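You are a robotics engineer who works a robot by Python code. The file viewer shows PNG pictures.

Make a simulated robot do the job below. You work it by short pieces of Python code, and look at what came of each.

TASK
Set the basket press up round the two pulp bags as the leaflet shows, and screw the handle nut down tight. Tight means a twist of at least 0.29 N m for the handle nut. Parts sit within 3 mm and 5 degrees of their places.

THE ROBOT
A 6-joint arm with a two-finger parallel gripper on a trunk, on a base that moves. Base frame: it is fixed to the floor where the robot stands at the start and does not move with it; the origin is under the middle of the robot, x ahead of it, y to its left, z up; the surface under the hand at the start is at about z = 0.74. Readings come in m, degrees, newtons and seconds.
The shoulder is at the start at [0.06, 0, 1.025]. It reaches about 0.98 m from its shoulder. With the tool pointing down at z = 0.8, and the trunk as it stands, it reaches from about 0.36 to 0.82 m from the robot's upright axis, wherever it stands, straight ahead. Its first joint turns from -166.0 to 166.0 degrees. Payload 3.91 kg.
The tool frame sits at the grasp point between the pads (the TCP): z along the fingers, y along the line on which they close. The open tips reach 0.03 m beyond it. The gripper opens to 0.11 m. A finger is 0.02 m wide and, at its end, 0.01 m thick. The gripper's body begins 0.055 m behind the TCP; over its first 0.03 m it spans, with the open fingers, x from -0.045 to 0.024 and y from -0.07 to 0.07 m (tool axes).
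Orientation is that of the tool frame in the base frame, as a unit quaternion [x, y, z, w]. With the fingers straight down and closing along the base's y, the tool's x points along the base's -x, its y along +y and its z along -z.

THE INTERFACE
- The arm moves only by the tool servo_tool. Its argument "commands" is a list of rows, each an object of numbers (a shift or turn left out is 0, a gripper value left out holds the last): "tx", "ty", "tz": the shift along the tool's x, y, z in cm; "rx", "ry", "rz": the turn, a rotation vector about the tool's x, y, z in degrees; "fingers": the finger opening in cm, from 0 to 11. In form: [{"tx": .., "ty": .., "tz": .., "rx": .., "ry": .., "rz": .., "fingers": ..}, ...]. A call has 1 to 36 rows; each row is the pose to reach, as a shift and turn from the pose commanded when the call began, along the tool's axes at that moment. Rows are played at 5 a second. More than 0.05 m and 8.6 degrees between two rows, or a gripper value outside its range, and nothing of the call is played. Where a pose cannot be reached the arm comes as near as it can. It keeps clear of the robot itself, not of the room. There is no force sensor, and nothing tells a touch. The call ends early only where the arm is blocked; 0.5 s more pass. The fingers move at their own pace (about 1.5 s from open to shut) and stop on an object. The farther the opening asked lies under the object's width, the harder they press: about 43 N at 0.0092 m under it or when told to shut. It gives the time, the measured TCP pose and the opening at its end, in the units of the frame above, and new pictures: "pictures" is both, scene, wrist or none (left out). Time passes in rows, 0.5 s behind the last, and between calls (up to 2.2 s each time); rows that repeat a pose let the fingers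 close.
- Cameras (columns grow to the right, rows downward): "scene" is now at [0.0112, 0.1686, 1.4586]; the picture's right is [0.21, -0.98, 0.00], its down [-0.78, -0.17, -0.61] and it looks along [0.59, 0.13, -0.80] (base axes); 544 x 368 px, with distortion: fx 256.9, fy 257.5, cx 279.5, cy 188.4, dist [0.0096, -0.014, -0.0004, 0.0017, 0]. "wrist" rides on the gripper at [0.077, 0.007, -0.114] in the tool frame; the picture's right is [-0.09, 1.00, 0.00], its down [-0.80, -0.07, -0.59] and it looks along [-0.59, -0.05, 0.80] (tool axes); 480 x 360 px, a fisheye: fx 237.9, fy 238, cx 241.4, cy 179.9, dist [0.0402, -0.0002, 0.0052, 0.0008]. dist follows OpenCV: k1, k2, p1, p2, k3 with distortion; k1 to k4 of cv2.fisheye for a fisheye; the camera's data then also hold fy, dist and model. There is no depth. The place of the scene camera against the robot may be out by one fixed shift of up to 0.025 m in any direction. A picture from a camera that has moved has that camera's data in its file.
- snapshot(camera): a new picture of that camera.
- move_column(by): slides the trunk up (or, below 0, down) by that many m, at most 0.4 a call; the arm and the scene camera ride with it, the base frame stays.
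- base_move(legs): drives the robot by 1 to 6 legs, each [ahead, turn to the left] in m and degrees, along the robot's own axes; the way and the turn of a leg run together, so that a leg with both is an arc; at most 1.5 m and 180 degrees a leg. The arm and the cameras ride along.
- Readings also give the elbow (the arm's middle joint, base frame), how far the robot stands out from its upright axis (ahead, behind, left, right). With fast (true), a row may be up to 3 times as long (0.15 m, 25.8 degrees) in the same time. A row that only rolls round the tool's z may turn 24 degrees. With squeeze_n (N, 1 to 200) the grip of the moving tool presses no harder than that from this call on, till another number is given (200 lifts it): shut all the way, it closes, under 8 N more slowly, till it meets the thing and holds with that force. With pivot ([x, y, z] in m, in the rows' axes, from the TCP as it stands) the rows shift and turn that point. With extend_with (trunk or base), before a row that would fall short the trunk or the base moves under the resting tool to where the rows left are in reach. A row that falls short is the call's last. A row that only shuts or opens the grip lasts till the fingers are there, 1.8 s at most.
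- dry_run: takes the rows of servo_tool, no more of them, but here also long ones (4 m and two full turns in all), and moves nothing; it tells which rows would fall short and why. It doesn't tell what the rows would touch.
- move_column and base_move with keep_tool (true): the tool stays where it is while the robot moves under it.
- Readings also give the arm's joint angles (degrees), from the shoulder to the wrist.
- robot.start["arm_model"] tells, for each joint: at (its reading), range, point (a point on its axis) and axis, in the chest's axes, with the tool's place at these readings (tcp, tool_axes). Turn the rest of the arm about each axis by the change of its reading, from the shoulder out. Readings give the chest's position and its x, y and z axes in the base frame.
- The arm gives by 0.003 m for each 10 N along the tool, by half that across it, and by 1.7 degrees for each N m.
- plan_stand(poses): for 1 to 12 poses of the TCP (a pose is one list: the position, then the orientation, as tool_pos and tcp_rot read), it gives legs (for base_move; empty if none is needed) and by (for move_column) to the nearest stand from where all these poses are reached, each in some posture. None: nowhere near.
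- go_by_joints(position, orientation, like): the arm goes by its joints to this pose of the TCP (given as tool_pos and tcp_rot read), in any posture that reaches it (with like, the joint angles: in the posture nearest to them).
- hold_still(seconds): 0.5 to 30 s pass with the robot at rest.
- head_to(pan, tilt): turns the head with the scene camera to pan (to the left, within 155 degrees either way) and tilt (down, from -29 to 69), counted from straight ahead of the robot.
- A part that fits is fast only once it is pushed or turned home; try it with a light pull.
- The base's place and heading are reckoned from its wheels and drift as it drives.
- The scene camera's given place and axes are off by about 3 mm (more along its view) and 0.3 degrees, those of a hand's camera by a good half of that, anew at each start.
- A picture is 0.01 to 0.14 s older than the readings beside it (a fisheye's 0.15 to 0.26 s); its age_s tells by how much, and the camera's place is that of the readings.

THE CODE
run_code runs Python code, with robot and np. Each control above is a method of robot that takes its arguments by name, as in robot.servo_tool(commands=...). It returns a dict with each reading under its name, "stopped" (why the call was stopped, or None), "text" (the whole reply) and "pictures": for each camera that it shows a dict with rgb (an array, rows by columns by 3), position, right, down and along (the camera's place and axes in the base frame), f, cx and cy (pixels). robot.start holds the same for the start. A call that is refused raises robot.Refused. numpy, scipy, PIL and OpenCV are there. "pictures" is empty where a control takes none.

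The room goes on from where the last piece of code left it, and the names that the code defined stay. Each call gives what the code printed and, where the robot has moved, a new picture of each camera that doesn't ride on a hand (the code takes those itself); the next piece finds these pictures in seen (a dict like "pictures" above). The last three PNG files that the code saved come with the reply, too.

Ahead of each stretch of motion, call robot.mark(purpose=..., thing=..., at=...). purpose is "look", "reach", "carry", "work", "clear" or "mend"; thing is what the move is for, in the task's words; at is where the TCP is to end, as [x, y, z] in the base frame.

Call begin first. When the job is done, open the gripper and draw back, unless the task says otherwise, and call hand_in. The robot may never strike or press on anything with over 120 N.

Request:
begin()

```text
The code runs in /workdir/runs/start0.
time_s: 0.0
tool_pos: [0.4279, 0.0355, 1.1214]
tcp_rot: [0.0, 1.0, -0.001, 0.0]
opening: 0.11
joint angles: [-5.4, -3.8, 0.0, 115.3, 0.0, 68.5, 5.4]
elbow: [0.0743, 0.0005, 1.4257]
trunk travel left (down, up): [-0.45, 0.16]
robot x, y, heading: [-0.0025, 0.0017, -0.1]
stands out: [0.473, 0.26, 0.263, 0.263]
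chest position: [0.0005, 0.0008, 1.0246]
chest axes: [[1.0, 0.0, 0.0], [0.0, 1.0, 0.0], [0.0, 0.0, 1.0]]
head pan, tilt: [12.0, 52.7]
at 0 s; pictures: scene
```

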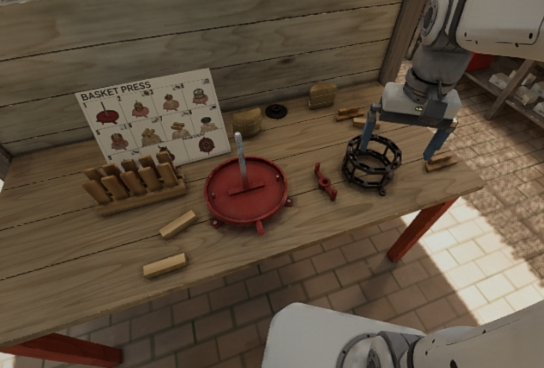

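```python
from PIL import Image
import cv2, json
print({k:(v if k!='pictures' else None) for k,v in robot.start.items()})
def save(p,name,s=3,crop=None):
    im=Image.fromarray(p['rgb'])
    if crop: im=im.crop(crop)
    im=im.resize((int(im.width*s),int(im.height*s)),Image.LANCZOS); im.save(name)
p=robot.start['pictures']['scene']
print({k:v for k,v in p.items() if k!='rgb'})
save(p,'s.png',3)
save(p,'leaf.png',7,(60,55,250,190))
w=robot.snapshot(camera='wrist')
print(w['text'])
save(w['pictures']['wrist'],'w.png',3)
```

```text
{'stopped': None, 'text': 'time_s: 0.0\ntool_pos: [0.4279, 0.0355, 1.1214]\ntcp_rot: [0.0, 1.0, -0.001, 0.0]\nopening: 0.11\njoint angles: [-5.4, -3.8, 0.0, 115.3, 0.0, 68.5, 5.4]\nelbow: [0.0743, 0.0005, 1.4257]\ntrunk travel left (down, up): [-0.45, 0.16]\nrobot x, y, heading: [-0.0025, 0.0017, -0.1]\nstands out: [0.473, 0.26, 0.263, 0.263]\nchest position: [0.0005, 0.0008, 1.0246]\nchest axes: [[1.0, 0.0, 0.0], [0.0, 1.0, 0.0], [0.0, 0.0, 1.0]]\nhead pan, tilt: [12.0, 52.7]', 'time_s': 0.0, 'tool_pos': [0.4279, 0.0355, 1.1214], 'tcp_rot': [0.0, 1.0, -0.001, 0.0], 'opening': 0.11, 'joint angles': [-5.4, -3.8, 0.0, 115.3, 0.0, 68.5, 5.4], 'elbow': [0.0743, 0.0005, 1.4257], 'trunk travel left (down, up)': [-0.45, 0.16], 'robot x, y, heading': [-0.0025, 0.0017, -0.1], 'stands out': [0.473, 0.26, 0.263, 0.263], 'chest position': [0.0005, 0.0008, 1.0246], 'chest axes': [[1.0, 0.0, 0.0], [0.0, 1.0, 0.0], [0.0, 0.0, 1.0]], 'head pan, tilt': [12.0, 52.7], 'pictures': None, 'arm_model': {'at': [-5.42, -3.75, 0.0, 115.28, 0.0, 68.47, 5.43], 'range': [[-164.0, 164.0], [-84.0, 118.0], [0.0, 0.0], [2.0, 147.0], [-164.0, 164.0], [-115.0, 115.0], [-172.0, 172.0]], 'point': [[0.06, 0.0, -0.1598], [0.0599, 0.0, 0.0002], [0.0521, -0.0008, 0.1199], [0.0714, 0.0011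, 0.4018], [0.1949, 0.0128, 0.3935], [0.4279, 0.0349, 0.3012], [0.4279, 0.0349, 0.2312]], 'axis': [[0.0, 0.0, -1.0], [-0.0945, 0.9955, 0.0], [0.0, 0.0, 0.0], [-0.0945, 0.9955, 0.0], [0.9261, 0.0879, -0.3669], [-0.0946, 0.9955, -0.0001], [0.0, -0.0001, -1.0]], 'slides': [False, False, False, False, False, False, False], 'tcp': [0.4279, 0.0349, 0.0962], 'tool_axes': [[-1.0, 0.0, 0.0], [0.0, 1.0, -0.0001], [0.0, -0.0001, -1.0]]}}
{'position': array([0.0112, 0.1686, 1.4586]), 'right': array([ 0.2076, -0.9782,  0.    ]), 'down': array([-0.7777, -0.1651, -0.6066]), 'along': array([ 0.5934,  0.1259, -0.795 ]), 'f': 256.9, 'cx': 279.5, 'cy': 188.4, 'fy': 257.5, 'dist': array([ 0.0096, -0.014 , -0.0004,  0.0017,  0.    ]), 'model': 'radial', 'age_s': 0.03}
taken
at 0 s; pictures: s.png, leaf.png, w.png
```

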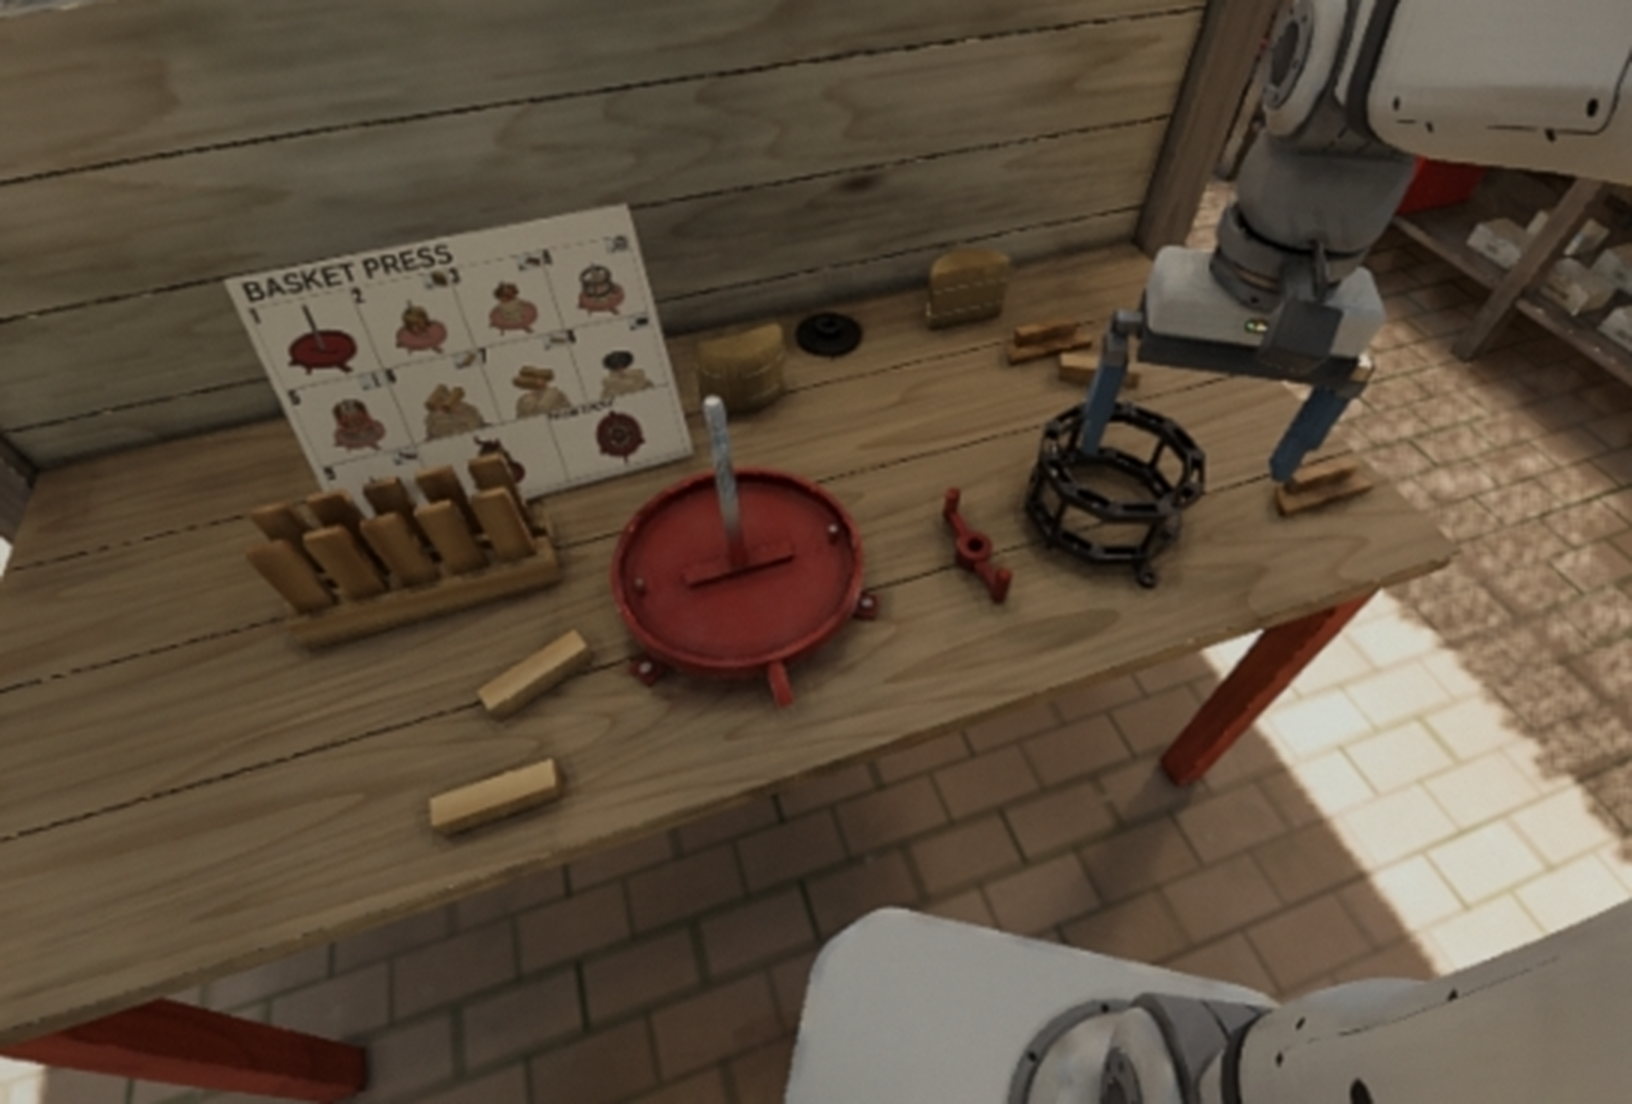

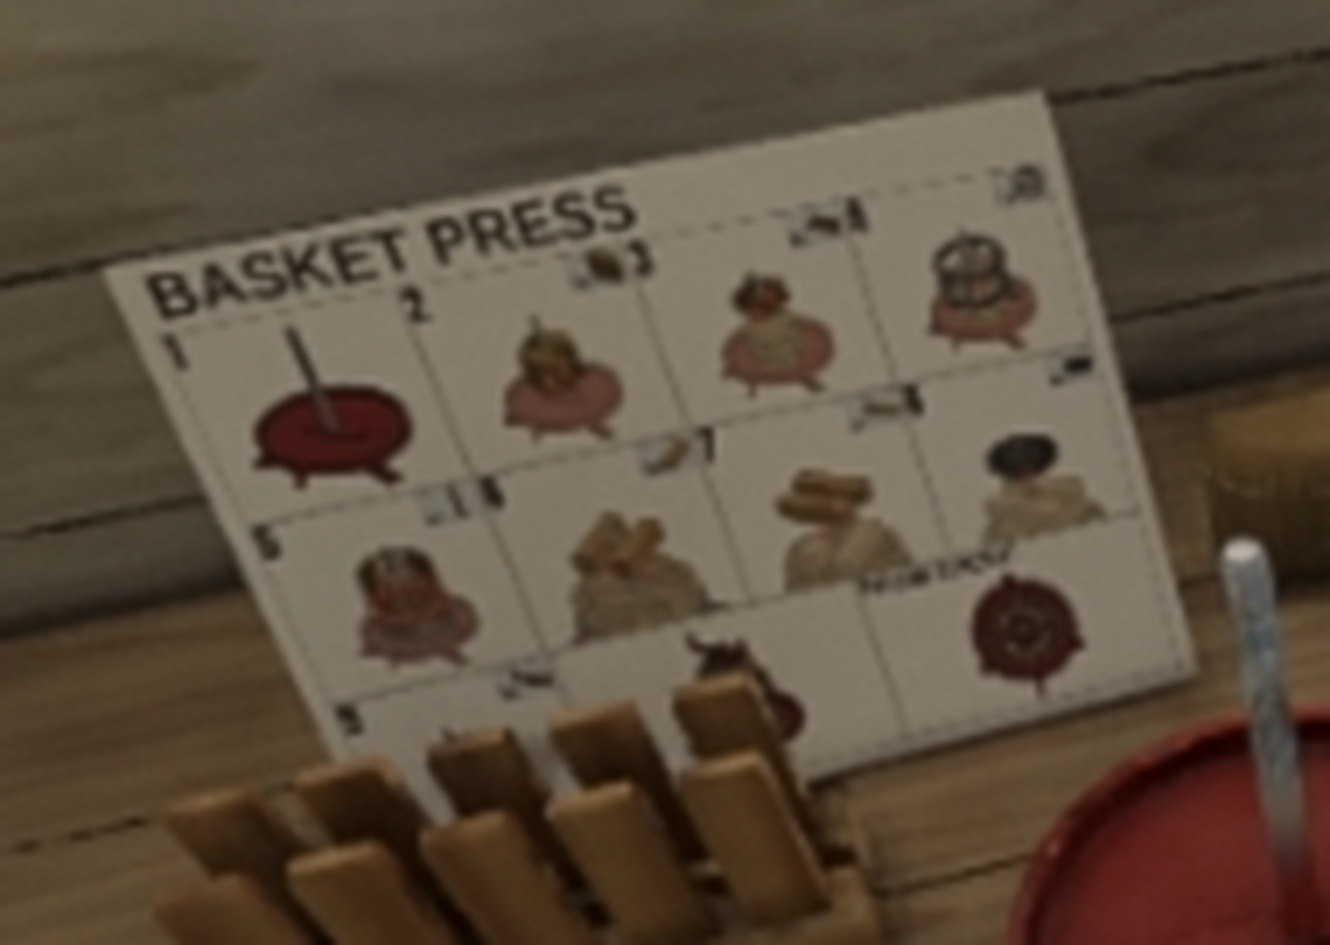

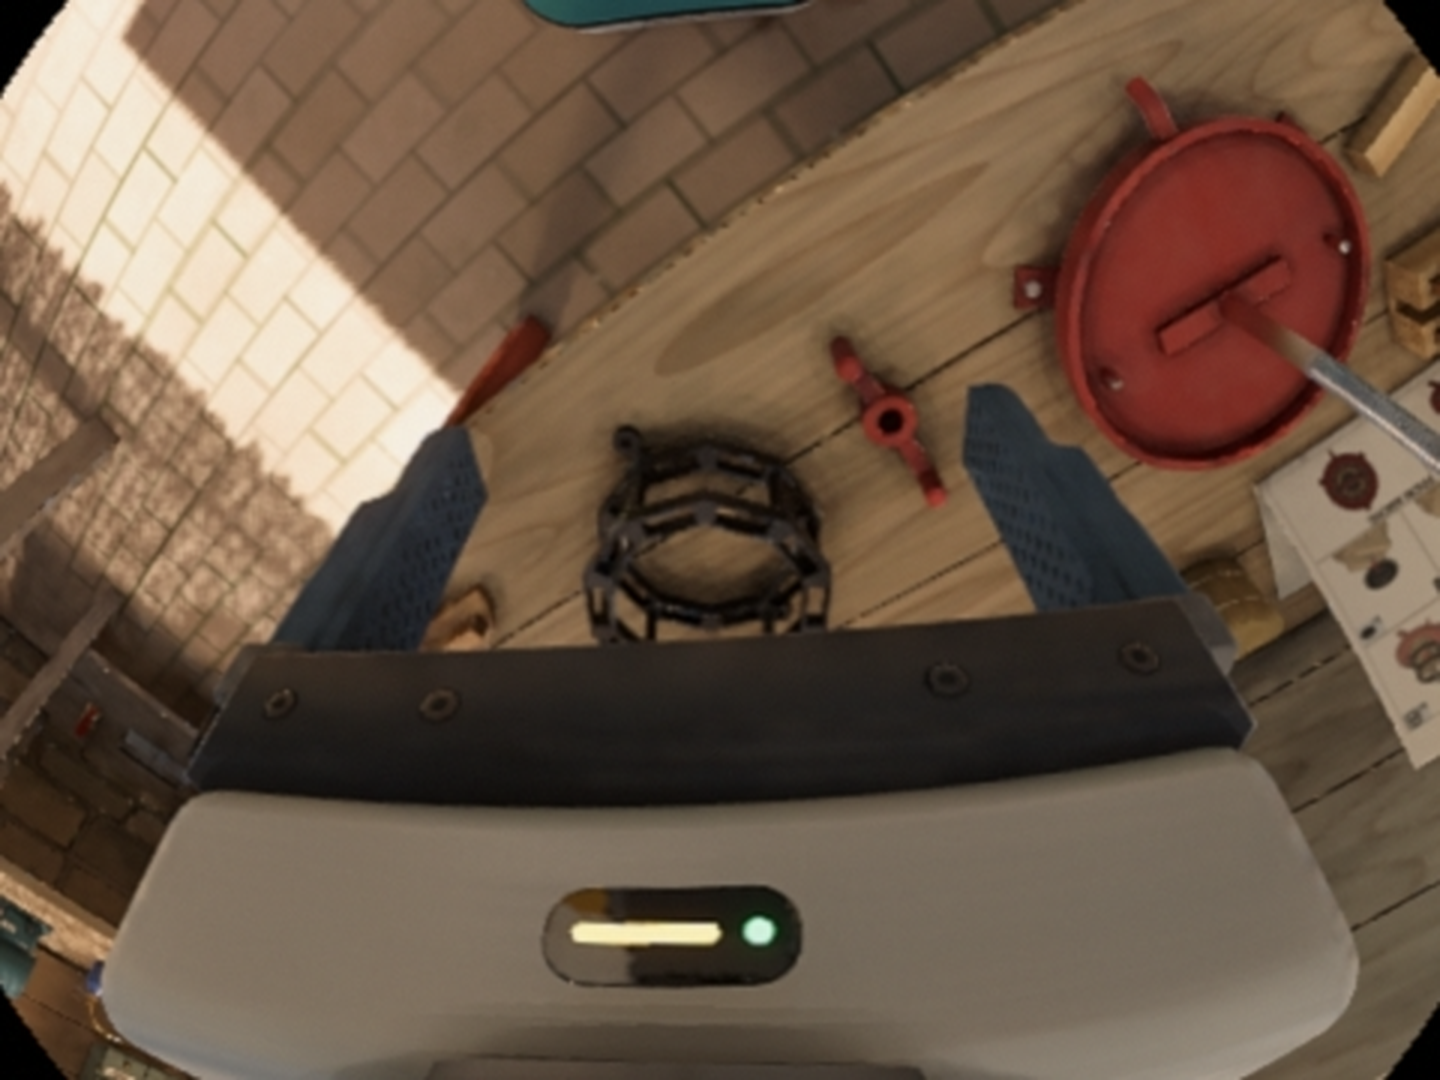

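```python
from scipy.spatial.transform import Rotation as Rot, Slerp
import pickle, os
def camR(p): return np.array([p['right'],p['down'],p['along']]).T
def K_(p): return np.array([[p['f'],0,p['cx']],[0,p.get('fy',p['f']),p['cy']],[0,0,1.]])
def ray(p,uv):
    uv=np.array(uv,float).reshape(-1,1,2)
    if p['model']=='radial': n=cv2.undistortPoints(uv,K_(p),np.array(p['dist'],float))
    else: n=cv2.fisheye.undistortPoints(uv,K_(p),np.array(p['dist'],float)[:4])
    n=n.reshape(-1,2); d=np.c_[n,np.ones(len(n))]@camR(p).T
    d/=np.linalg.norm(d,axis=1)[:,None]
    return d if len(d)>1 else d[0]
def onz(p,uv,z):
    d=np.atleast_2d(ray(p,uv)); o=np.array(p['position']); r=o+d*((z-o[2])/d[:,2])[:,None]
    return r if len(r)>1 else r[0]
def proj(p,X):
    X=np.atleast_2d(np.array(X,float)); c=(X-p['position'])@camR(p)
    if p['model']=='radial':
        uv,_=cv2.projectPoints(c.reshape(-1,1,3),np.zeros(3),np.zeros(3),K_(p),np.array(p['dist'],float)); uv=uv.reshape(-1,2)
    else:
        r=np.hypot(c[:,0],c[:,1]); th=np.arctan2(r,c[:,2]); k=p['dist']
        td=th*(1+k[0]*th**2+k[1]*th**4+k[2]*th**6+k[3]*th**8); s=td/np.maximum(r,1e-12)
        uv=np.c_[p['f']*c[:,0]*s+p['cx'],p['fy']*c[:,1]*s+p['cy']]
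    return uv if len(uv)>1 else uv[0]
def tri(obs):
    A=np.zeros((3,3));b=np.zeros(3)
    for p,uv in obs:
        d=ray(p,uv);M=np.eye(3)-np.outer(d,d);A+=M;b+=M@p['position']
    X=np.linalg.solve(A,b)
    return X,[np.round(proj(p,X)-uv,1) for p,uv in obs]
np.set_printoptions(precision=4,suppress=True,linewidth=150)
S0=robot.start['pictures']['scene']; W0=w['pictures']['wrist']
print({k:v for k,v in W0.items() if k!='rgb'})
u3=lambda x,y:((x+.5)/3-.5,(y+.5)/3-.5)
for n,a,b in [('nut',(973,543),(888,420)),('pinR',(833,529),(1115,384)),('pinL',(639,583),(1344,245)),('boltR',(868,603),(1033,290)),('spindle base',(738,562),(1228,305)),('ear',(1147,577),(627,438)),('spout',(785,700),(1135,85))]:
    print(n,tri([(S0,u3(*a)),(W0,u3(*b))]))
for n,a,z in [('leafBR',(692,455),.74),('bag1',(742,400),.74),('bag2',(965,318),.74),('washer',(828,335),.74),('half1',(1048,345),.75),('half2',(1322,490),.75),('blk1',(533,670),.76),('blk2',(495,792),.76),('blk3',(1095,368),.76),('rackL',(300,645),.74),('rackR',(560,580),.74),('tabcorner',(1452,552),.74),('tabedge',(0,1040),.74),('back',(40,470),.74),('backR',(1135,243),.74),('hoop',(1110,520),.74)]:
    print(n,onz(S0,u3(*a),z))
```

```text
{'position': array([0.3512, 0.0432, 1.2358]), 'right': array([ 0.089 ,  0.996 , -0.0001]), 'down': array([ 0.8012, -0.0714,  0.5941]), 'along': array([ 0.5917, -0.0529, -0.8044]), 'f': 237.9, 'cx': 241.4, 'cy': 179.9, 'fy': 238.0, 'dist': array([ 0.0402, -0.0002,  0.0052,  0.0008]), 'model': 'fisheye', 'age_s': 0.216}
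nut (array([0.588 , 0.1375, 0.7764]), [array([-0.6, -0.9]), array([-1.3, -1.2])])
pinR (array([0.5456, 0.2913, 0.8153]), [array([-0.6, -1.5]), array([-1.6, -2.1])])
pinL (array([0.4356, 0.4751, 0.8113]), [array([-0.7, -1.8]), array([-1.6, -2.2])])
boltR (array([0.495 , 0.2428, 0.7611]), [array([-1.1, -1.8]), array([-2.4, -2.3])])
spindle base (array([0.4908, 0.3849, 0.8007]), [array([-0.6, -1.6]), array([-1.5, -2. ])])
ear (array([ 0.6037, -0.0618,  0.7455]), [array([-1.6, -0.8]), array([-2.3, -0.6])])
spout (array([0.3487, 0.2978, 0.7826]), [array([-1. , -1.5]), array([-2.2, -1.7])])
leafBR [0.687  0.5108 0.74  ]
bag1 [0.8053 0.477  0.74  ]
bag2 [1.0601 0.1926 0.74  ]
washer [0.9747 0.3911 0.74  ]
half1 [1.0045 0.0652 0.75  ]
half2 [ 0.781  -0.2816  0.75  ]
blk1 [0.3349 0.5616 0.76  ]
blk2 [0.2074 0.5389 0.76  ]
blk3 [ 0.9513 -0.0007  0.76  ]
rackL [0.3199 0.8355 0.74  ]
rackR [0.4607 0.5948 0.74  ]
tabcorner [ 0.7185 -0.4226  0.74  ]
tabedge [-0.0683  0.8517  0.74  ]
back [0.4839 1.3418 0.74  ]
backR [ 1.3326 -0.0681  0.74  ]
hoop [ 0.6859 -0.0271  0.74  ]
at 0 s; pictures: none, as the robot has not moved
```

```python
for z in (.86,.8,.75): print(z,onz(S0,[u3(890,908),u3(812,962),u3(790,1100),u3(1275,1000)],z))
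for z in (.2,.3,.4): print(z,onz(W0,[u3(525,0),u3(570,28),u3(800,8)],z))
print('legs',onz(S0,[u3(1178,783),u3(365,1075)],0))
robot.mark(purpose='look',thing='bench and robot base',at=[0.4279,0.0355,1.1214])
r=robot.head_to(pan=25,tilt=69)
print(r['text'])
S1=r['pictures']['scene']; save(S1,'s.png',3)
```

```text
0.86 [[ 0.1594  0.1625  0.86  ]
 [ 0.1129  0.2101  0.86  ]
 [ 0.0322  0.2058  0.86  ]
 [ 0.1558 -0.1042  0.86  ]]
0.8 [[ 0.1742  0.1619  0.8   ]
 [ 0.1231  0.2143  0.8   ]
 [ 0.0344  0.2095  0.8   ]
 [ 0.1703 -0.1315  0.8   ]]
0.75 [[ 0.1866  0.1614  0.75  ]
 [ 0.1316  0.2178  0.75  ]
 [ 0.0361  0.2126  0.75  ]
 [ 0.1824 -0.1543  0.75  ]]
0.2 [[ 0.2046 -0.2097  0.2   ]
 [ 0.2544 -0.1547  0.2   ]
 [ 0.2608  0.1492  0.2   ]]
0.3 [[ 0.2187 -0.1852  0.3   ]
 [ 0.2638 -0.1356  0.3   ]
 [ 0.2695  0.139   0.3   ]]
0.4 [[ 0.2329 -0.1608  0.4   ]
 [ 0.2731 -0.1165  0.4   ]
 [ 0.2783  0.1287  0.4   ]]
legs [[ 0.7164 -0.3579  0.    ]
 [-0.0496  0.9279  0.    ]]
time_s: 1.2
tool_pos: [0.4279, 0.0354, 1.1214]
tcp_rot: [0.0, 1.0, -0.001, 0.0]
opening: 0.11
joint angles: [-5.4, -3.7, 0.0, 115.3, 0.0, 68.5, 5.4]
elbow: [0.0743, 0.0005, 1.4257]
trunk travel left (down, up): [-0.45, 0.16]
robot x, y, heading: [-0.0025, 0.0017, -0.1]
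stands out: [0.473, 0.26, 0.267, 0.263]
chest position: [0.0004, 0.0008, 1.0246]
chest axes: [[1.0, 0.0, 0.0], [0.0, 1.0, 0.0], [0.0, 0.0, 1.0]]
head pan, tilt: [25.0, 68.7]
at 1 s; pictures: scene, s.png
```

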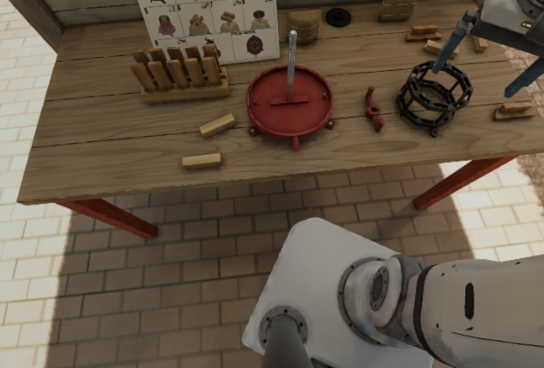

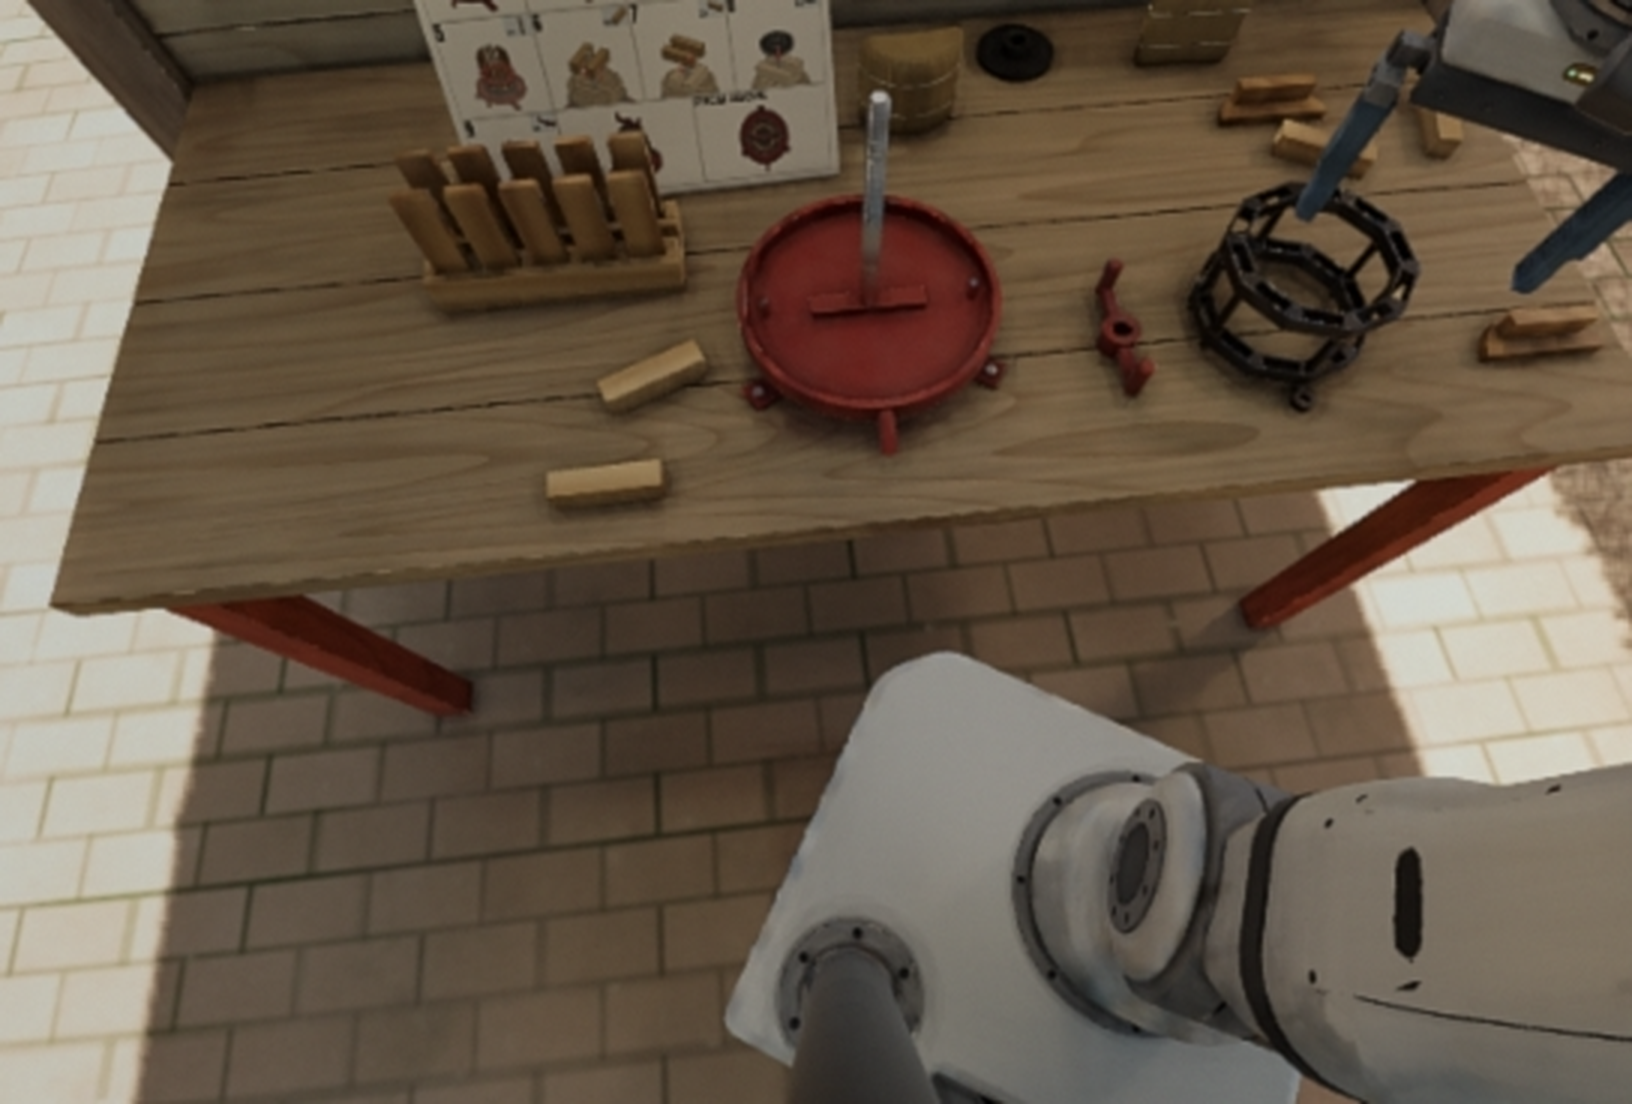

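```python
from scipy.optimize import least_squares
def shifted(p,s):
    q=dict(p); q['position']=np.array(p['position'])+s; return q
pts=[('nut',(973,543),(1122,326),(888,420)),('pinR',(833,529),(974,283),(1115,384)),('pinL',(639,583),(764,302),(1344,245)),('boltR',(868,603),(992,369),(1033,290)),('ear',(1147,577),(1301,398),(627,438)),('leafBR',(692,455),(838,173),(1257,487))]
tcp=np.array([0.4279,0.0355,1.1214])
def res(s):
    out=[]
    for n,a,b,c in pts:
        obs=[(shifted(S0,s),u3(*a)),(shifted(S1,s),u3(*b)),(W0,u3(*c))]
        X,_=tri(obs)
        for p,uv in obs: out+=list(proj(p,X)-uv)
    for S,l,r_ in [(S0,(1092,450),(1279,476)),(S1,(1305,215),(1519,287))]:
        out+=list(proj(shifted(S,s),tcp+[0,0.06,-0.03])-u3(*l))+list(proj(shifted(S,s),tcp+[0,-0.06,-0.03])-u3(*r_))
    return np.array(out)
o=least_squares(res,np.zeros(3)); SH=o.x; print(SH,np.round(o.fun,1))
A0=shifted(S0,SH);A1=shifted(S1,SH)
for n,a,b,c in pts: print(n,tri([(A0,u3(*a)),(A1,u3(*b)),(W0,u3(*c))])[0])
print('edge wrist',onz(W0,[u3(1075,0),u3(790,180),u3(500,385)],.74))
E=onz(A1,[u3(52,603),u3(600,548),u3(1200,490),u3(1630,452)],.74); print('edge scene',E)
ang=np.arctan2(*(E[0]-E[-1])[[1,0]])-np.pi/2; print(np.degrees(ang))
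def uv_(X): 
    X=np.atleast_2d(X); return np.c_[X[:,0]*np.cos(ang)+X[:,1]*np.sin(ang),-X[:,0]*np.sin(ang)+X[:,1]*np.cos(ang),X[:,2]]
print(uv_(E)); print(uv_(onz(W0,[u3(1075,0),u3(790,180),u3(500,385)],.74)))
for n,a,z in [('bag1',(910,115),.74),('bag2',(1185,52),.74),('washer',(1015,55),.745),('half1',(1272,108),.75),('half2',(1540,340),.75),('blk1',(650,368),.76),('blk2',(605,473),.76),('blk3',(1320,140),.76),('blk4',(1440,125),.76),('rackL',(432,310),.74),('rackR',(685,290),.74),('nut',(1122,326),.77),('hoop',(1285,305),.745),('spb',(870,297),.80),('stFL',(415,193),.86),('stBL',(417,157),.86),('stFR',(628,175),.86)]:
    print(n,uv_(onz(A1,u3(*a),z)))
for z in (.95,1.0,1.05): print(z,uv_(onz(A1,u3(879,97),z)))
for z in (.80,.83,.865): print(z,onz(A1,[u3(950,652),u3(872,690),u3(1190,762),u3(727,1025)],z))
```

```text
[ 0.0117  0.013  -0.0018] [ 0.7  0.6 -0.   0.5  1.5  1.2  0.2  0.4 -0.1 -0.3  0.2  0.3  0.1  0.1 -0.1 -0.   0.1  0.1  0.   0.1  0.   0.1  0.2  0.2  0.4  0.2  0.6  0.4  1.5
  0.4  0.2 -0.3 -0.2 -0.2 -0.2 -0.5 -0.8 -0.5 -0.5 -0.3 -0.2 -0.3 -0.2 -0.7]
nut [0.5973 0.1452 0.7708]
pinR [0.5546 0.3011 0.8077]
pinL [0.4403 0.4824 0.8108]
boltR [0.5017 0.2509 0.7572]
ear [ 0.6008 -0.0507  0.7579]
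leafBR [0.6859 0.5163 0.7537]
edge wrist [[ 0.297   0.2785  0.74  ]
 [ 0.4221  0.0802  0.74  ]
 [ 0.5515 -0.1494  0.74  ]]
edge scene [[-0.114   0.9748  0.74  ]
 [ 0.1586  0.5255  0.74  ]
 [ 0.4673  0.0121  0.74  ]
 [ 0.6976 -0.3783  0.74  ]]
30.955800253643986
[[ 0.4037  0.8946  0.74  ]
 [ 0.4063  0.369   0.74  ]
 [ 0.407  -0.23    0.74  ]
 [ 0.4037 -0.6832  0.74  ]]
[[ 0.398   0.0861  0.74  ]
 [ 0.4032 -0.1483  0.74  ]
 [ 0.3961 -0.4118  0.74  ]]
bag1 [[ 0.9548 -0.0117  0.74  ]]
bag2 [[ 1.0303 -0.3833  0.74  ]]
washer [[ 1.0408 -0.1597  0.745 ]]
half1 [[ 0.9076 -0.4558  0.75  ]]
half2 [[ 0.5402 -0.6375  0.75  ]]
blk1 [[0.5964 0.3129 0.76  ]]
blk2 [[0.4773 0.359  0.76  ]]
blk3 [[ 0.8379 -0.4875  0.76  ]]
blk4 [[ 0.8485 -0.6418  0.76  ]]
rackL [[0.7135 0.5577 0.74  ]]
rackR [[0.7119 0.2766 0.74  ]]
nut [[ 0.5895 -0.1837  0.77  ]]
hoop [[ 0.6169 -0.3817  0.745 ]]
spb [[0.6297 0.0791 0.8   ]]
stFL [[0.7525 0.5197 0.86  ]]
stBL [[0.8012 0.5224 0.86  ]]
stFR [[0.7538 0.3098 0.86  ]]
0.95 [[0.7192 0.0663 0.95  ]]
1.0 [[0.6547 0.0766 1.    ]]
1.05 [[0.5902 0.0869 1.05  ]]
0.8 [[ 0.1881  0.1775  0.8   ]
 [ 0.1305  0.2241  0.8   ]
 [ 0.1853 -0.0307  0.8   ]
 [-0.1349  0.2197  0.8   ]]
0.83 [[ 0.1789  0.1781  0.83  ]
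 [ 0.1241  0.2225  0.83  ]
 [ 0.1763 -0.0203  0.83  ]
 [-0.1288  0.2183  0.83  ]]
0.865 [[ 0.1683  0.1788  0.865 ]
 [ 0.1166  0.2207  0.865 ]
 [ 0.1657 -0.0081  0.865 ]
 [-0.1216  0.2167  0.865 ]]
at 1 s; pictures: none, as the robot has not moved
```

```python
import time
ST={'p':np.array(robot.start['tool_pos']),'R':Rot.from_quat([0,1,0,0]),'f':0.11}
LAST={}
def Rz(a): return Rot.from_euler('z',a,degrees=True)
def down(a):  # tool z down, tool x (camera side) at azimuth a
    return Rz(a-180)*Rot.from_quat([0,1,0,0])
def lean(R,toward,deg): # tilt so that the wrist moves toward azimuth 'toward'
    t=np.radians(toward); ax=np.array([-np.sin(t),np.cos(t),0])
    return Rot.from_rotvec(ax*np.radians(deg))*R
def sync(r):
    LAST.update(r); ST['p']=np.array(r['tool_pos']); ST['R']=Rot.from_quat(r['tcp_rot'])
def path(wps,v=0.04,wd=7.,blend=0.04,start=None,ease=True,endslow=None):
    # wps: list of (pos,R,fingers or None); returns list of poses, one for each row
    s=start or (ST['p'],ST['R'],ST['f'])
    P=[np.array(s[0],float)];Rs=[s[1]];F=[s[2]];V=[]
    for wpt in wps:
        P.append(np.array(wpt[0],float));Rs.append(wpt[1] if wpt[1] is not None else Rs[-1]);F.append(wpt[2] if len(wpt)>2 and wpt[2] is not None else F[-1]);V.append(wpt[3] if len(wpt)>3 else v)
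    n=len(P)-1
    def seg(i,t): return (P[i]+(P[i+1]-P[i])*t, Rs[i]*Rot.from_rotvec((Rs[i].inv()*Rs[i+1]).as_rotvec()*t), F[i]+(F[i+1]-F[i])*t)
    def mix(a,b,t): return (a[0]+(b[0]-a[0])*t, a[1]*Rot.from_rotvec((a[1].inv()*b[1]).as_rotvec()*t), a[2]+(b[2]-a[2])*t)
    L=[max(np.linalg.norm(P[i+1]-P[i]),1e-6) for i in range(n)]
    bl=blend if hasattr(blend,'__len__') else [blend]*(n-1)
    D=[];VV=[]
    for i in range(n):
        a=0 if i==0 else min(bl[i-1]/L[i],.45); b=1 if i==n-1 else 1-min(bl[i]/L[i],.45)
        for t in np.linspace(a,b,40): D.append(seg(i,t));VV.append(V[i])
        if i<n-1:
            A=seg(i,b);B=seg(i,1);C=seg(i+1,min(bl[i]/L[i+1],.45))
            for t in np.linspace(0,1,20)[1:-1]: D.append(mix(mix(A,B,t),mix(B,C,t),t));VV.append(V[i]+(V[i+1]-V[i])*t)
    c=[0]
    for k in range(1,len(D)):
        c.append(c[-1]+max(np.linalg.norm(D[k][0]-D[k-1][0])/VV[k],np.degrees((D[k-1][1].inv()*D[k][1]).magnitude())/wd,1e-7))
    c=np.array(c);T=c[-1]
    e=min(1.5,T) if ease else 0
    N=max(1,int(np.ceil(T+e)));out=[]
    for k in range(1,N+1):
        t=k/N*(T+e)
        if e>0:
            x=t*t/(2*e) if t<e else (t-e/2 if t<T else T-(T+e-t)**2/(2*e))
        else: x=t
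        x=min(x,T);j=min(max(np.searchsorted(c,x),1),len(c)-1)
        out.append(mix(D[j-1],D[j],(x-c[j-1])/(c[j]-c[j-1])))
    return out
def rows_of(poses,p0=None,R0=None):
    p0=ST['p'] if p0 is None else p0; R0=ST['R'] if R0 is None else R0; out=[]
    for p,R,f in poses:
        t=R0.inv().apply(p-p0)*100; rv=np.degrees((R0.inv()*R).as_rotvec())
        out.append(dict(tx=float(t[0]),ty=float(t[1]),tz=float(t[2]),rx=float(rv[0]),ry=float(rv[1]),rz=float(rv[2]),fingers=float(np.clip(f*100,0,11))))
    return out
def brief(r):
    e=np.array(r['tool_pos'])-ST['p']; a=np.degrees((Rot.from_quat(r['tcp_rot'])*ST['R'].inv()).as_rotvec())
    print('t',r['time_s'],'pos',r['tool_pos'],'err mm',np.round(e*1000,1),'deg',np.round(a,1),'open',r['opening'],'J',r['joint angles'],'chestz',r['chest position'][2],'STOP:' if r['stopped'] else '',r['stopped'] or '')
def play(poses,pic=None,quiet=False,**kw):
    nch=int(np.ceil(len(poses)/36)); sz=int(np.ceil(len(poses)/nch))
    for i in range(0,len(poses),sz):
        ch=poses[i:i+sz]; a=dict(kw)
        r=robot.servo_tool(commands=rows_of(ch),**a)
        LAST.update(r); ST['p'],ST['R'],ST['f']=np.array(ch[-1][0]),ch[-1][1],ch[-1][2]
        if not quiet or r['stopped']: brief(r)
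        if r['stopped']:
            print(r['text']); sync(r); raise RuntimeError('stopped')
    return r
def go(wps,v=0.04,wd=7.,blend=0.04,**kw): return play(path(wps,v,wd,blend),**kw)
def dry(poses):
    if len(poses)>36: poses=[poses[int(round(i))] for i in np.linspace(0,len(poses)-1,36)]
    t=robot.dry_run(commands=rows_of(poses))['text']; return t
PICS={}
def snap(name=None,cam='wrist'):
    p=robot.snapshot(camera=cam)['pictures'][cam]; p['tool']=(np.array(LAST.get('tool_pos',ST['p'])),LAST.get('tcp_rot'),LAST.get('opening'))
    if name: PICS[name]=p
    return p
pp=path([([0.46,0.02,1.08],down(270))])
print(len(pp),dry(pp))
robot.mark(purpose='look',thing='room between the trunk and the bench',at=[0.46,0.02,1.08])
r=play(pp)
save(snap('col'),'w.png',3)
```

```text
15 every row is in reach
t 4.6 pos [0.46, 0.0187, 1.0794] err mm [ 0.  -1.3 -0.6] deg [-0.2  0.  -0.2] open 0.11 J [-2.9, 2.5, 0.0, 115.3, -0.2, 62.1, -87.0] chestz 1.0246
at 5 s; pictures: scene, w.png
```

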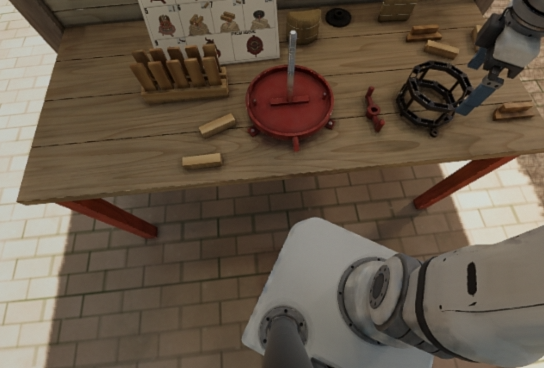

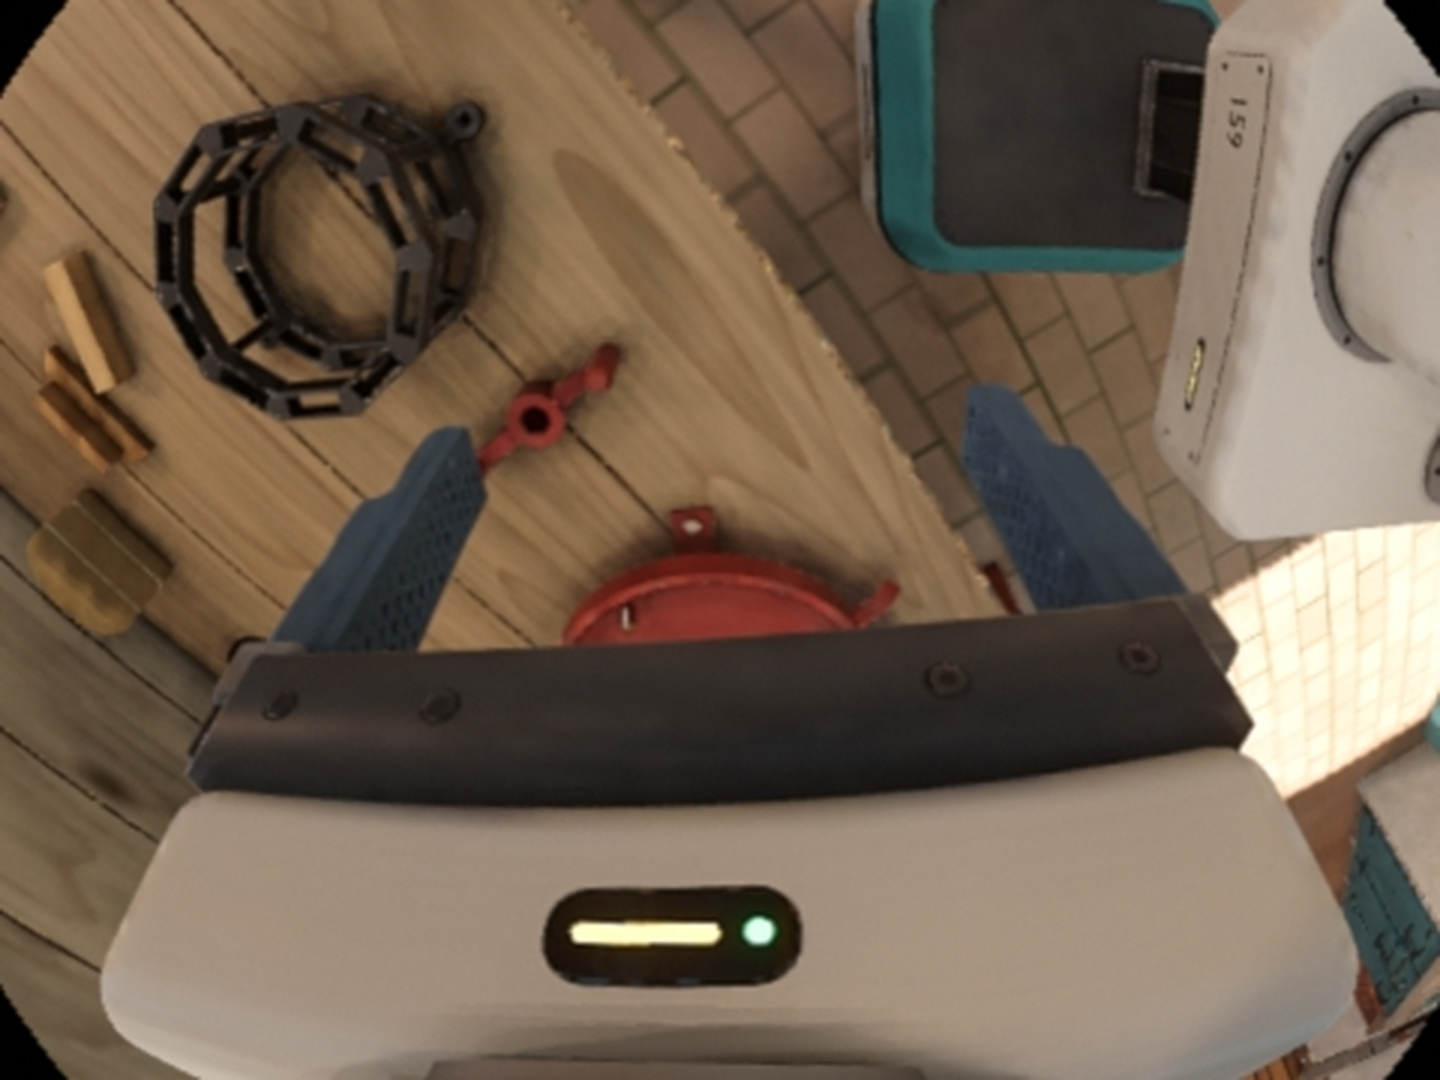

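```python
Wc=PICS['col']
def onplane(p,uv,n,d):
    dd=np.atleast_2d(ray(p,uv)); o=np.array(p['position']); n=np.array(n,float); r=o+dd*((d-o@n)/(dd@n))[:,None]
    return r if len(r)>1 else r[0]
for x in (.16,.17,.18,.19): print(x,onplane(Wc,[u3(1192,200),u3(1158,420),u3(1275,200)],[1,0,0],x))
for z in (.2,.25,.3): print(z,onz(Wc,[u3(1145,62),u3(1138,190),u3(870,150),u3(932,150),u3(1000,270)],z))
print(tri([(Wc,u3(1238,538)),(A1,u3(872,690))]))
print(tri([(Wc,u3(535,420)),(W0,u3(888,420))]),tri([(Wc,u3(692,526)),(W0,u3(1033,290))]),tri([(Wc,u3(465,120)),(W0,u3(627,438))]))
print('bag2',uv_(onz(Wc,[u3(88,490),u3(172,572)],.74)),uv_(onz(A1,[u3(1135,65),u3(1225,62)],.74)))
save(Wc,'a.png',7,(40,15,180,155))
save(A1,'b.png',8,(275,0,435,60))
save(A0,'c.png',8,(220,70,380,150))
```

```text
0.16 [[ 0.16    0.0109  0.7681]
 [ 0.16    0.1687  0.7749]
 [ 0.16   -0.0071  0.85  ]]
0.17 [[ 0.17    0.0086  0.7827]
 [ 0.17    0.161   0.7892]
 [ 0.17   -0.0088  0.8618]]
0.18 [[ 0.18    0.0063  0.7973]
 [ 0.18    0.1532  0.8036]
 [ 0.18   -0.0105  0.8736]]
0.19 [[ 0.19    0.004   0.8118]
 [ 0.19    0.1455  0.8179]
 [ 0.19   -0.0122  0.8854]]
0.2 [[-0.127  -0.0935  0.2   ]
 [-0.132   0.0931  0.2   ]
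 [ 0.2719  0.046   0.2   ]
 [ 0.1867  0.0471  0.2   ]
 [ 0.0809  0.2201  0.2   ]]
0.25 [[-0.0978 -0.0916  0.25  ]
 [-0.1026  0.0856  0.25  ]
 [ 0.2809  0.0408  0.25  ]
 [ 0.2     0.0418  0.25  ]
 [ 0.0996  0.2062  0.25  ]]
0.3 [[-0.0687 -0.0898  0.3   ]
 [-0.0732  0.078   0.3   ]
 [ 0.29    0.0356  0.3   ]
 [ 0.2134  0.0366  0.3   ]
 [ 0.1183  0.1923  0.3   ]]
(array([0.1193, 0.2213, 0.8523]), [array([-0., -0.]), array([0., 0.])])
(array([0.6018, 0.1452, 0.7596]), [array([ 0.6, -0.7]), array([0.5, 0.7])]) (array([0.5072, 0.2582, 0.7401]), [array([ 0.2, -0.2]), array([0.2, 0.2])]) (array([ 0.6148, -0.0581,  0.7319]), [array([ 0.8, -0.8]), array([0.6, 0.6])])
bag2 [[ 1.0242 -0.4269  0.74  ]
 [ 1.0299 -0.3071  0.74  ]] [[ 1.013  -0.3126  0.74  ]
 [ 1.0067 -0.4299  0.74  ]]
at 5 s; pictures: a.png, b.png, c.png
```

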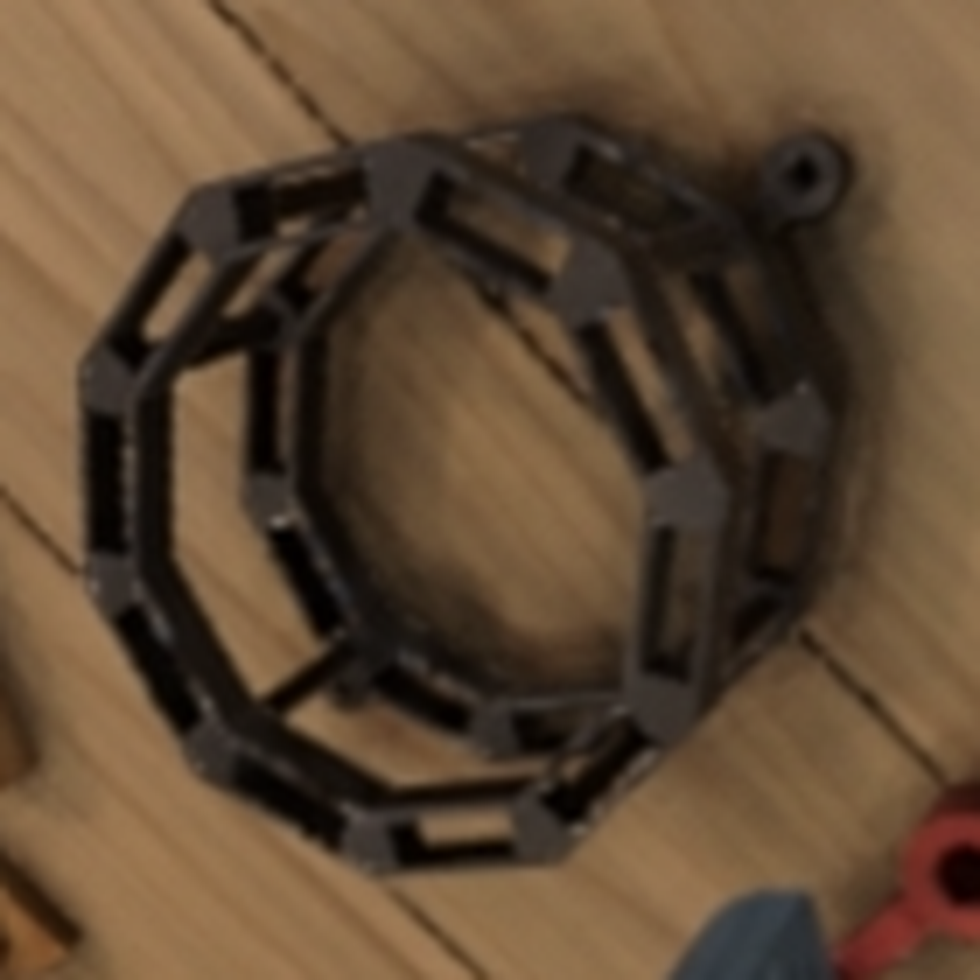

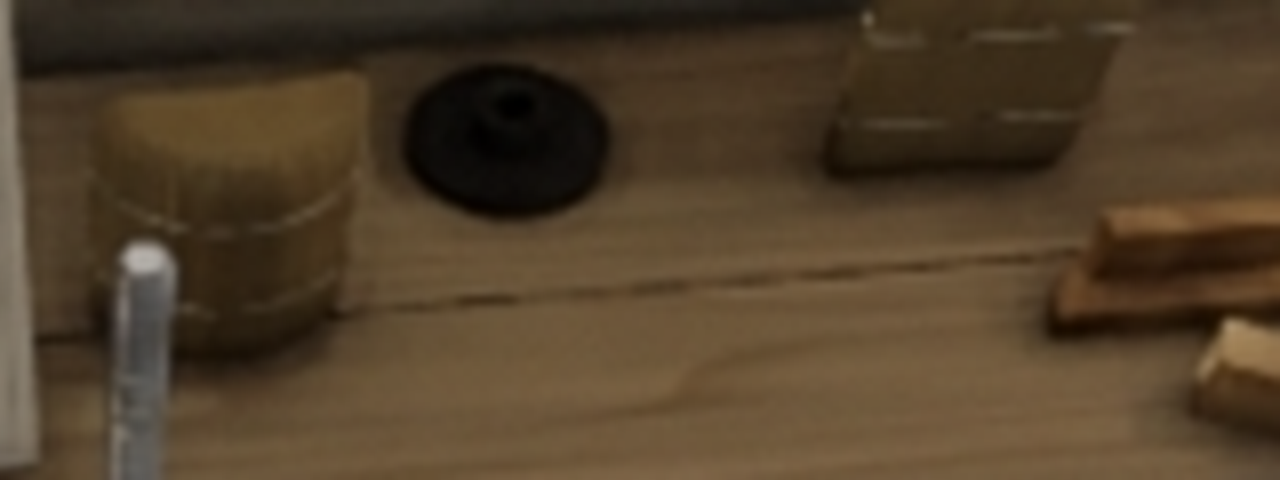

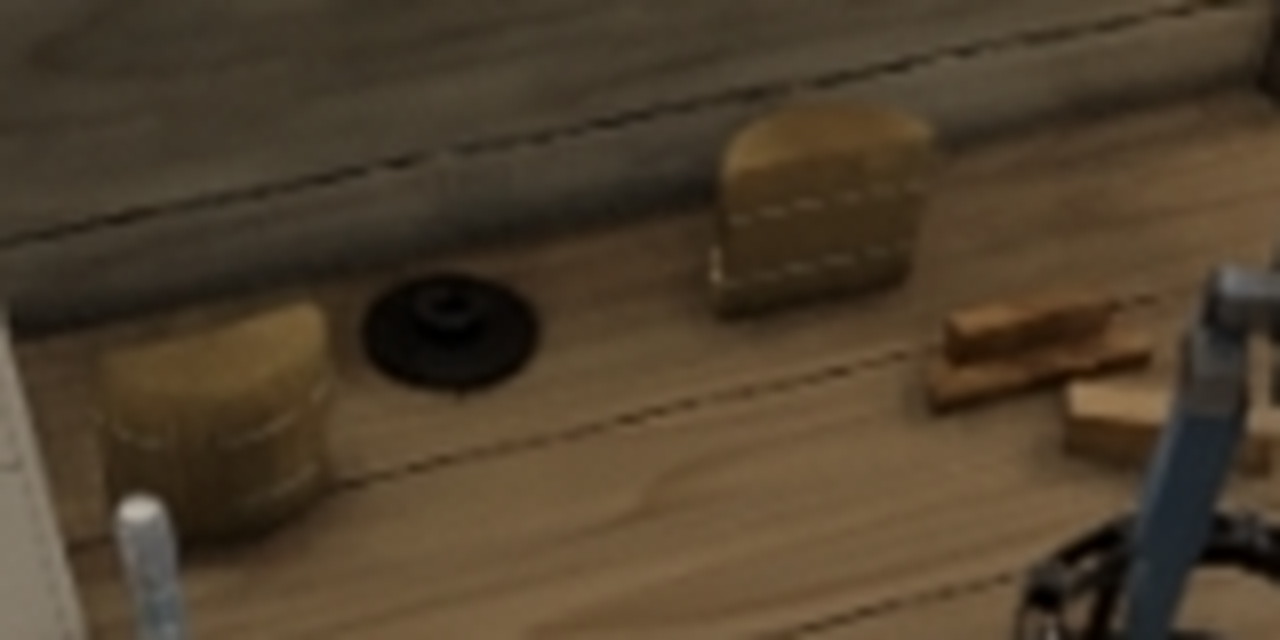

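```python
def xy(u,v,z=None):
    a=np.array([u*np.cos(ang)-v*np.sin(ang),u*np.sin(ang)+v*np.cos(ang)])
    return a if z is None else np.r_[a,z]
robot.mark(purpose='reach',thing='pulp bag (stand at the bench)',at=list(xy(0.72,-0.08,1.13)))
r=robot.move_column(by=0.05); print(r['stopped'],r['chest position'])
r=robot.base_move(legs=[[0.103,0],[0.183,31.05]]); print(r['text']); sync(r)
r=robot.head_to(pan=-8,tilt=58); sync(r)
S2=r['pictures']['scene']; save(S2,'s.png',3)
print(uv_(np.r_[r['robot x, y, heading'][:2],0]),uv_(r['tool_pos']))
save(snap('w2'),'w.png',3)
```

```text
None [0.0007, 0.0011, 1.0732]
time_s: 9.2
tool_pos: [0.6624, 0.2928, 1.1289]
tcp_rot: [0.872, -0.489, 0.001, 0.0]
opening: 0.11
joint angles: [-2.9, 2.4, 0.0, 115.1, -0.1, 62.4, -86.9]
elbow: [0.3766, 0.0973, 1.4712]
trunk travel left (down, up): [-0.499, 0.111]
robot x, y, heading: [0.2806, 0.0315, 31.3]
stands out: [0.53, 0.26, 0.267, 0.263]
chest position: [0.2806, 0.036, 1.0737]
chest axes: [[0.8516, 0.5242, -0.0001], [-0.5242, 0.8516, -0.0001], [0.0001, 0.0001, 1.0]]
head pan, tilt: [25.0, 68.7]
[[ 0.2568 -0.1173  0.    ]] [[ 0.7188 -0.0898  1.1289]]
at 11 s; pictures: scene, s.png, w.png
```

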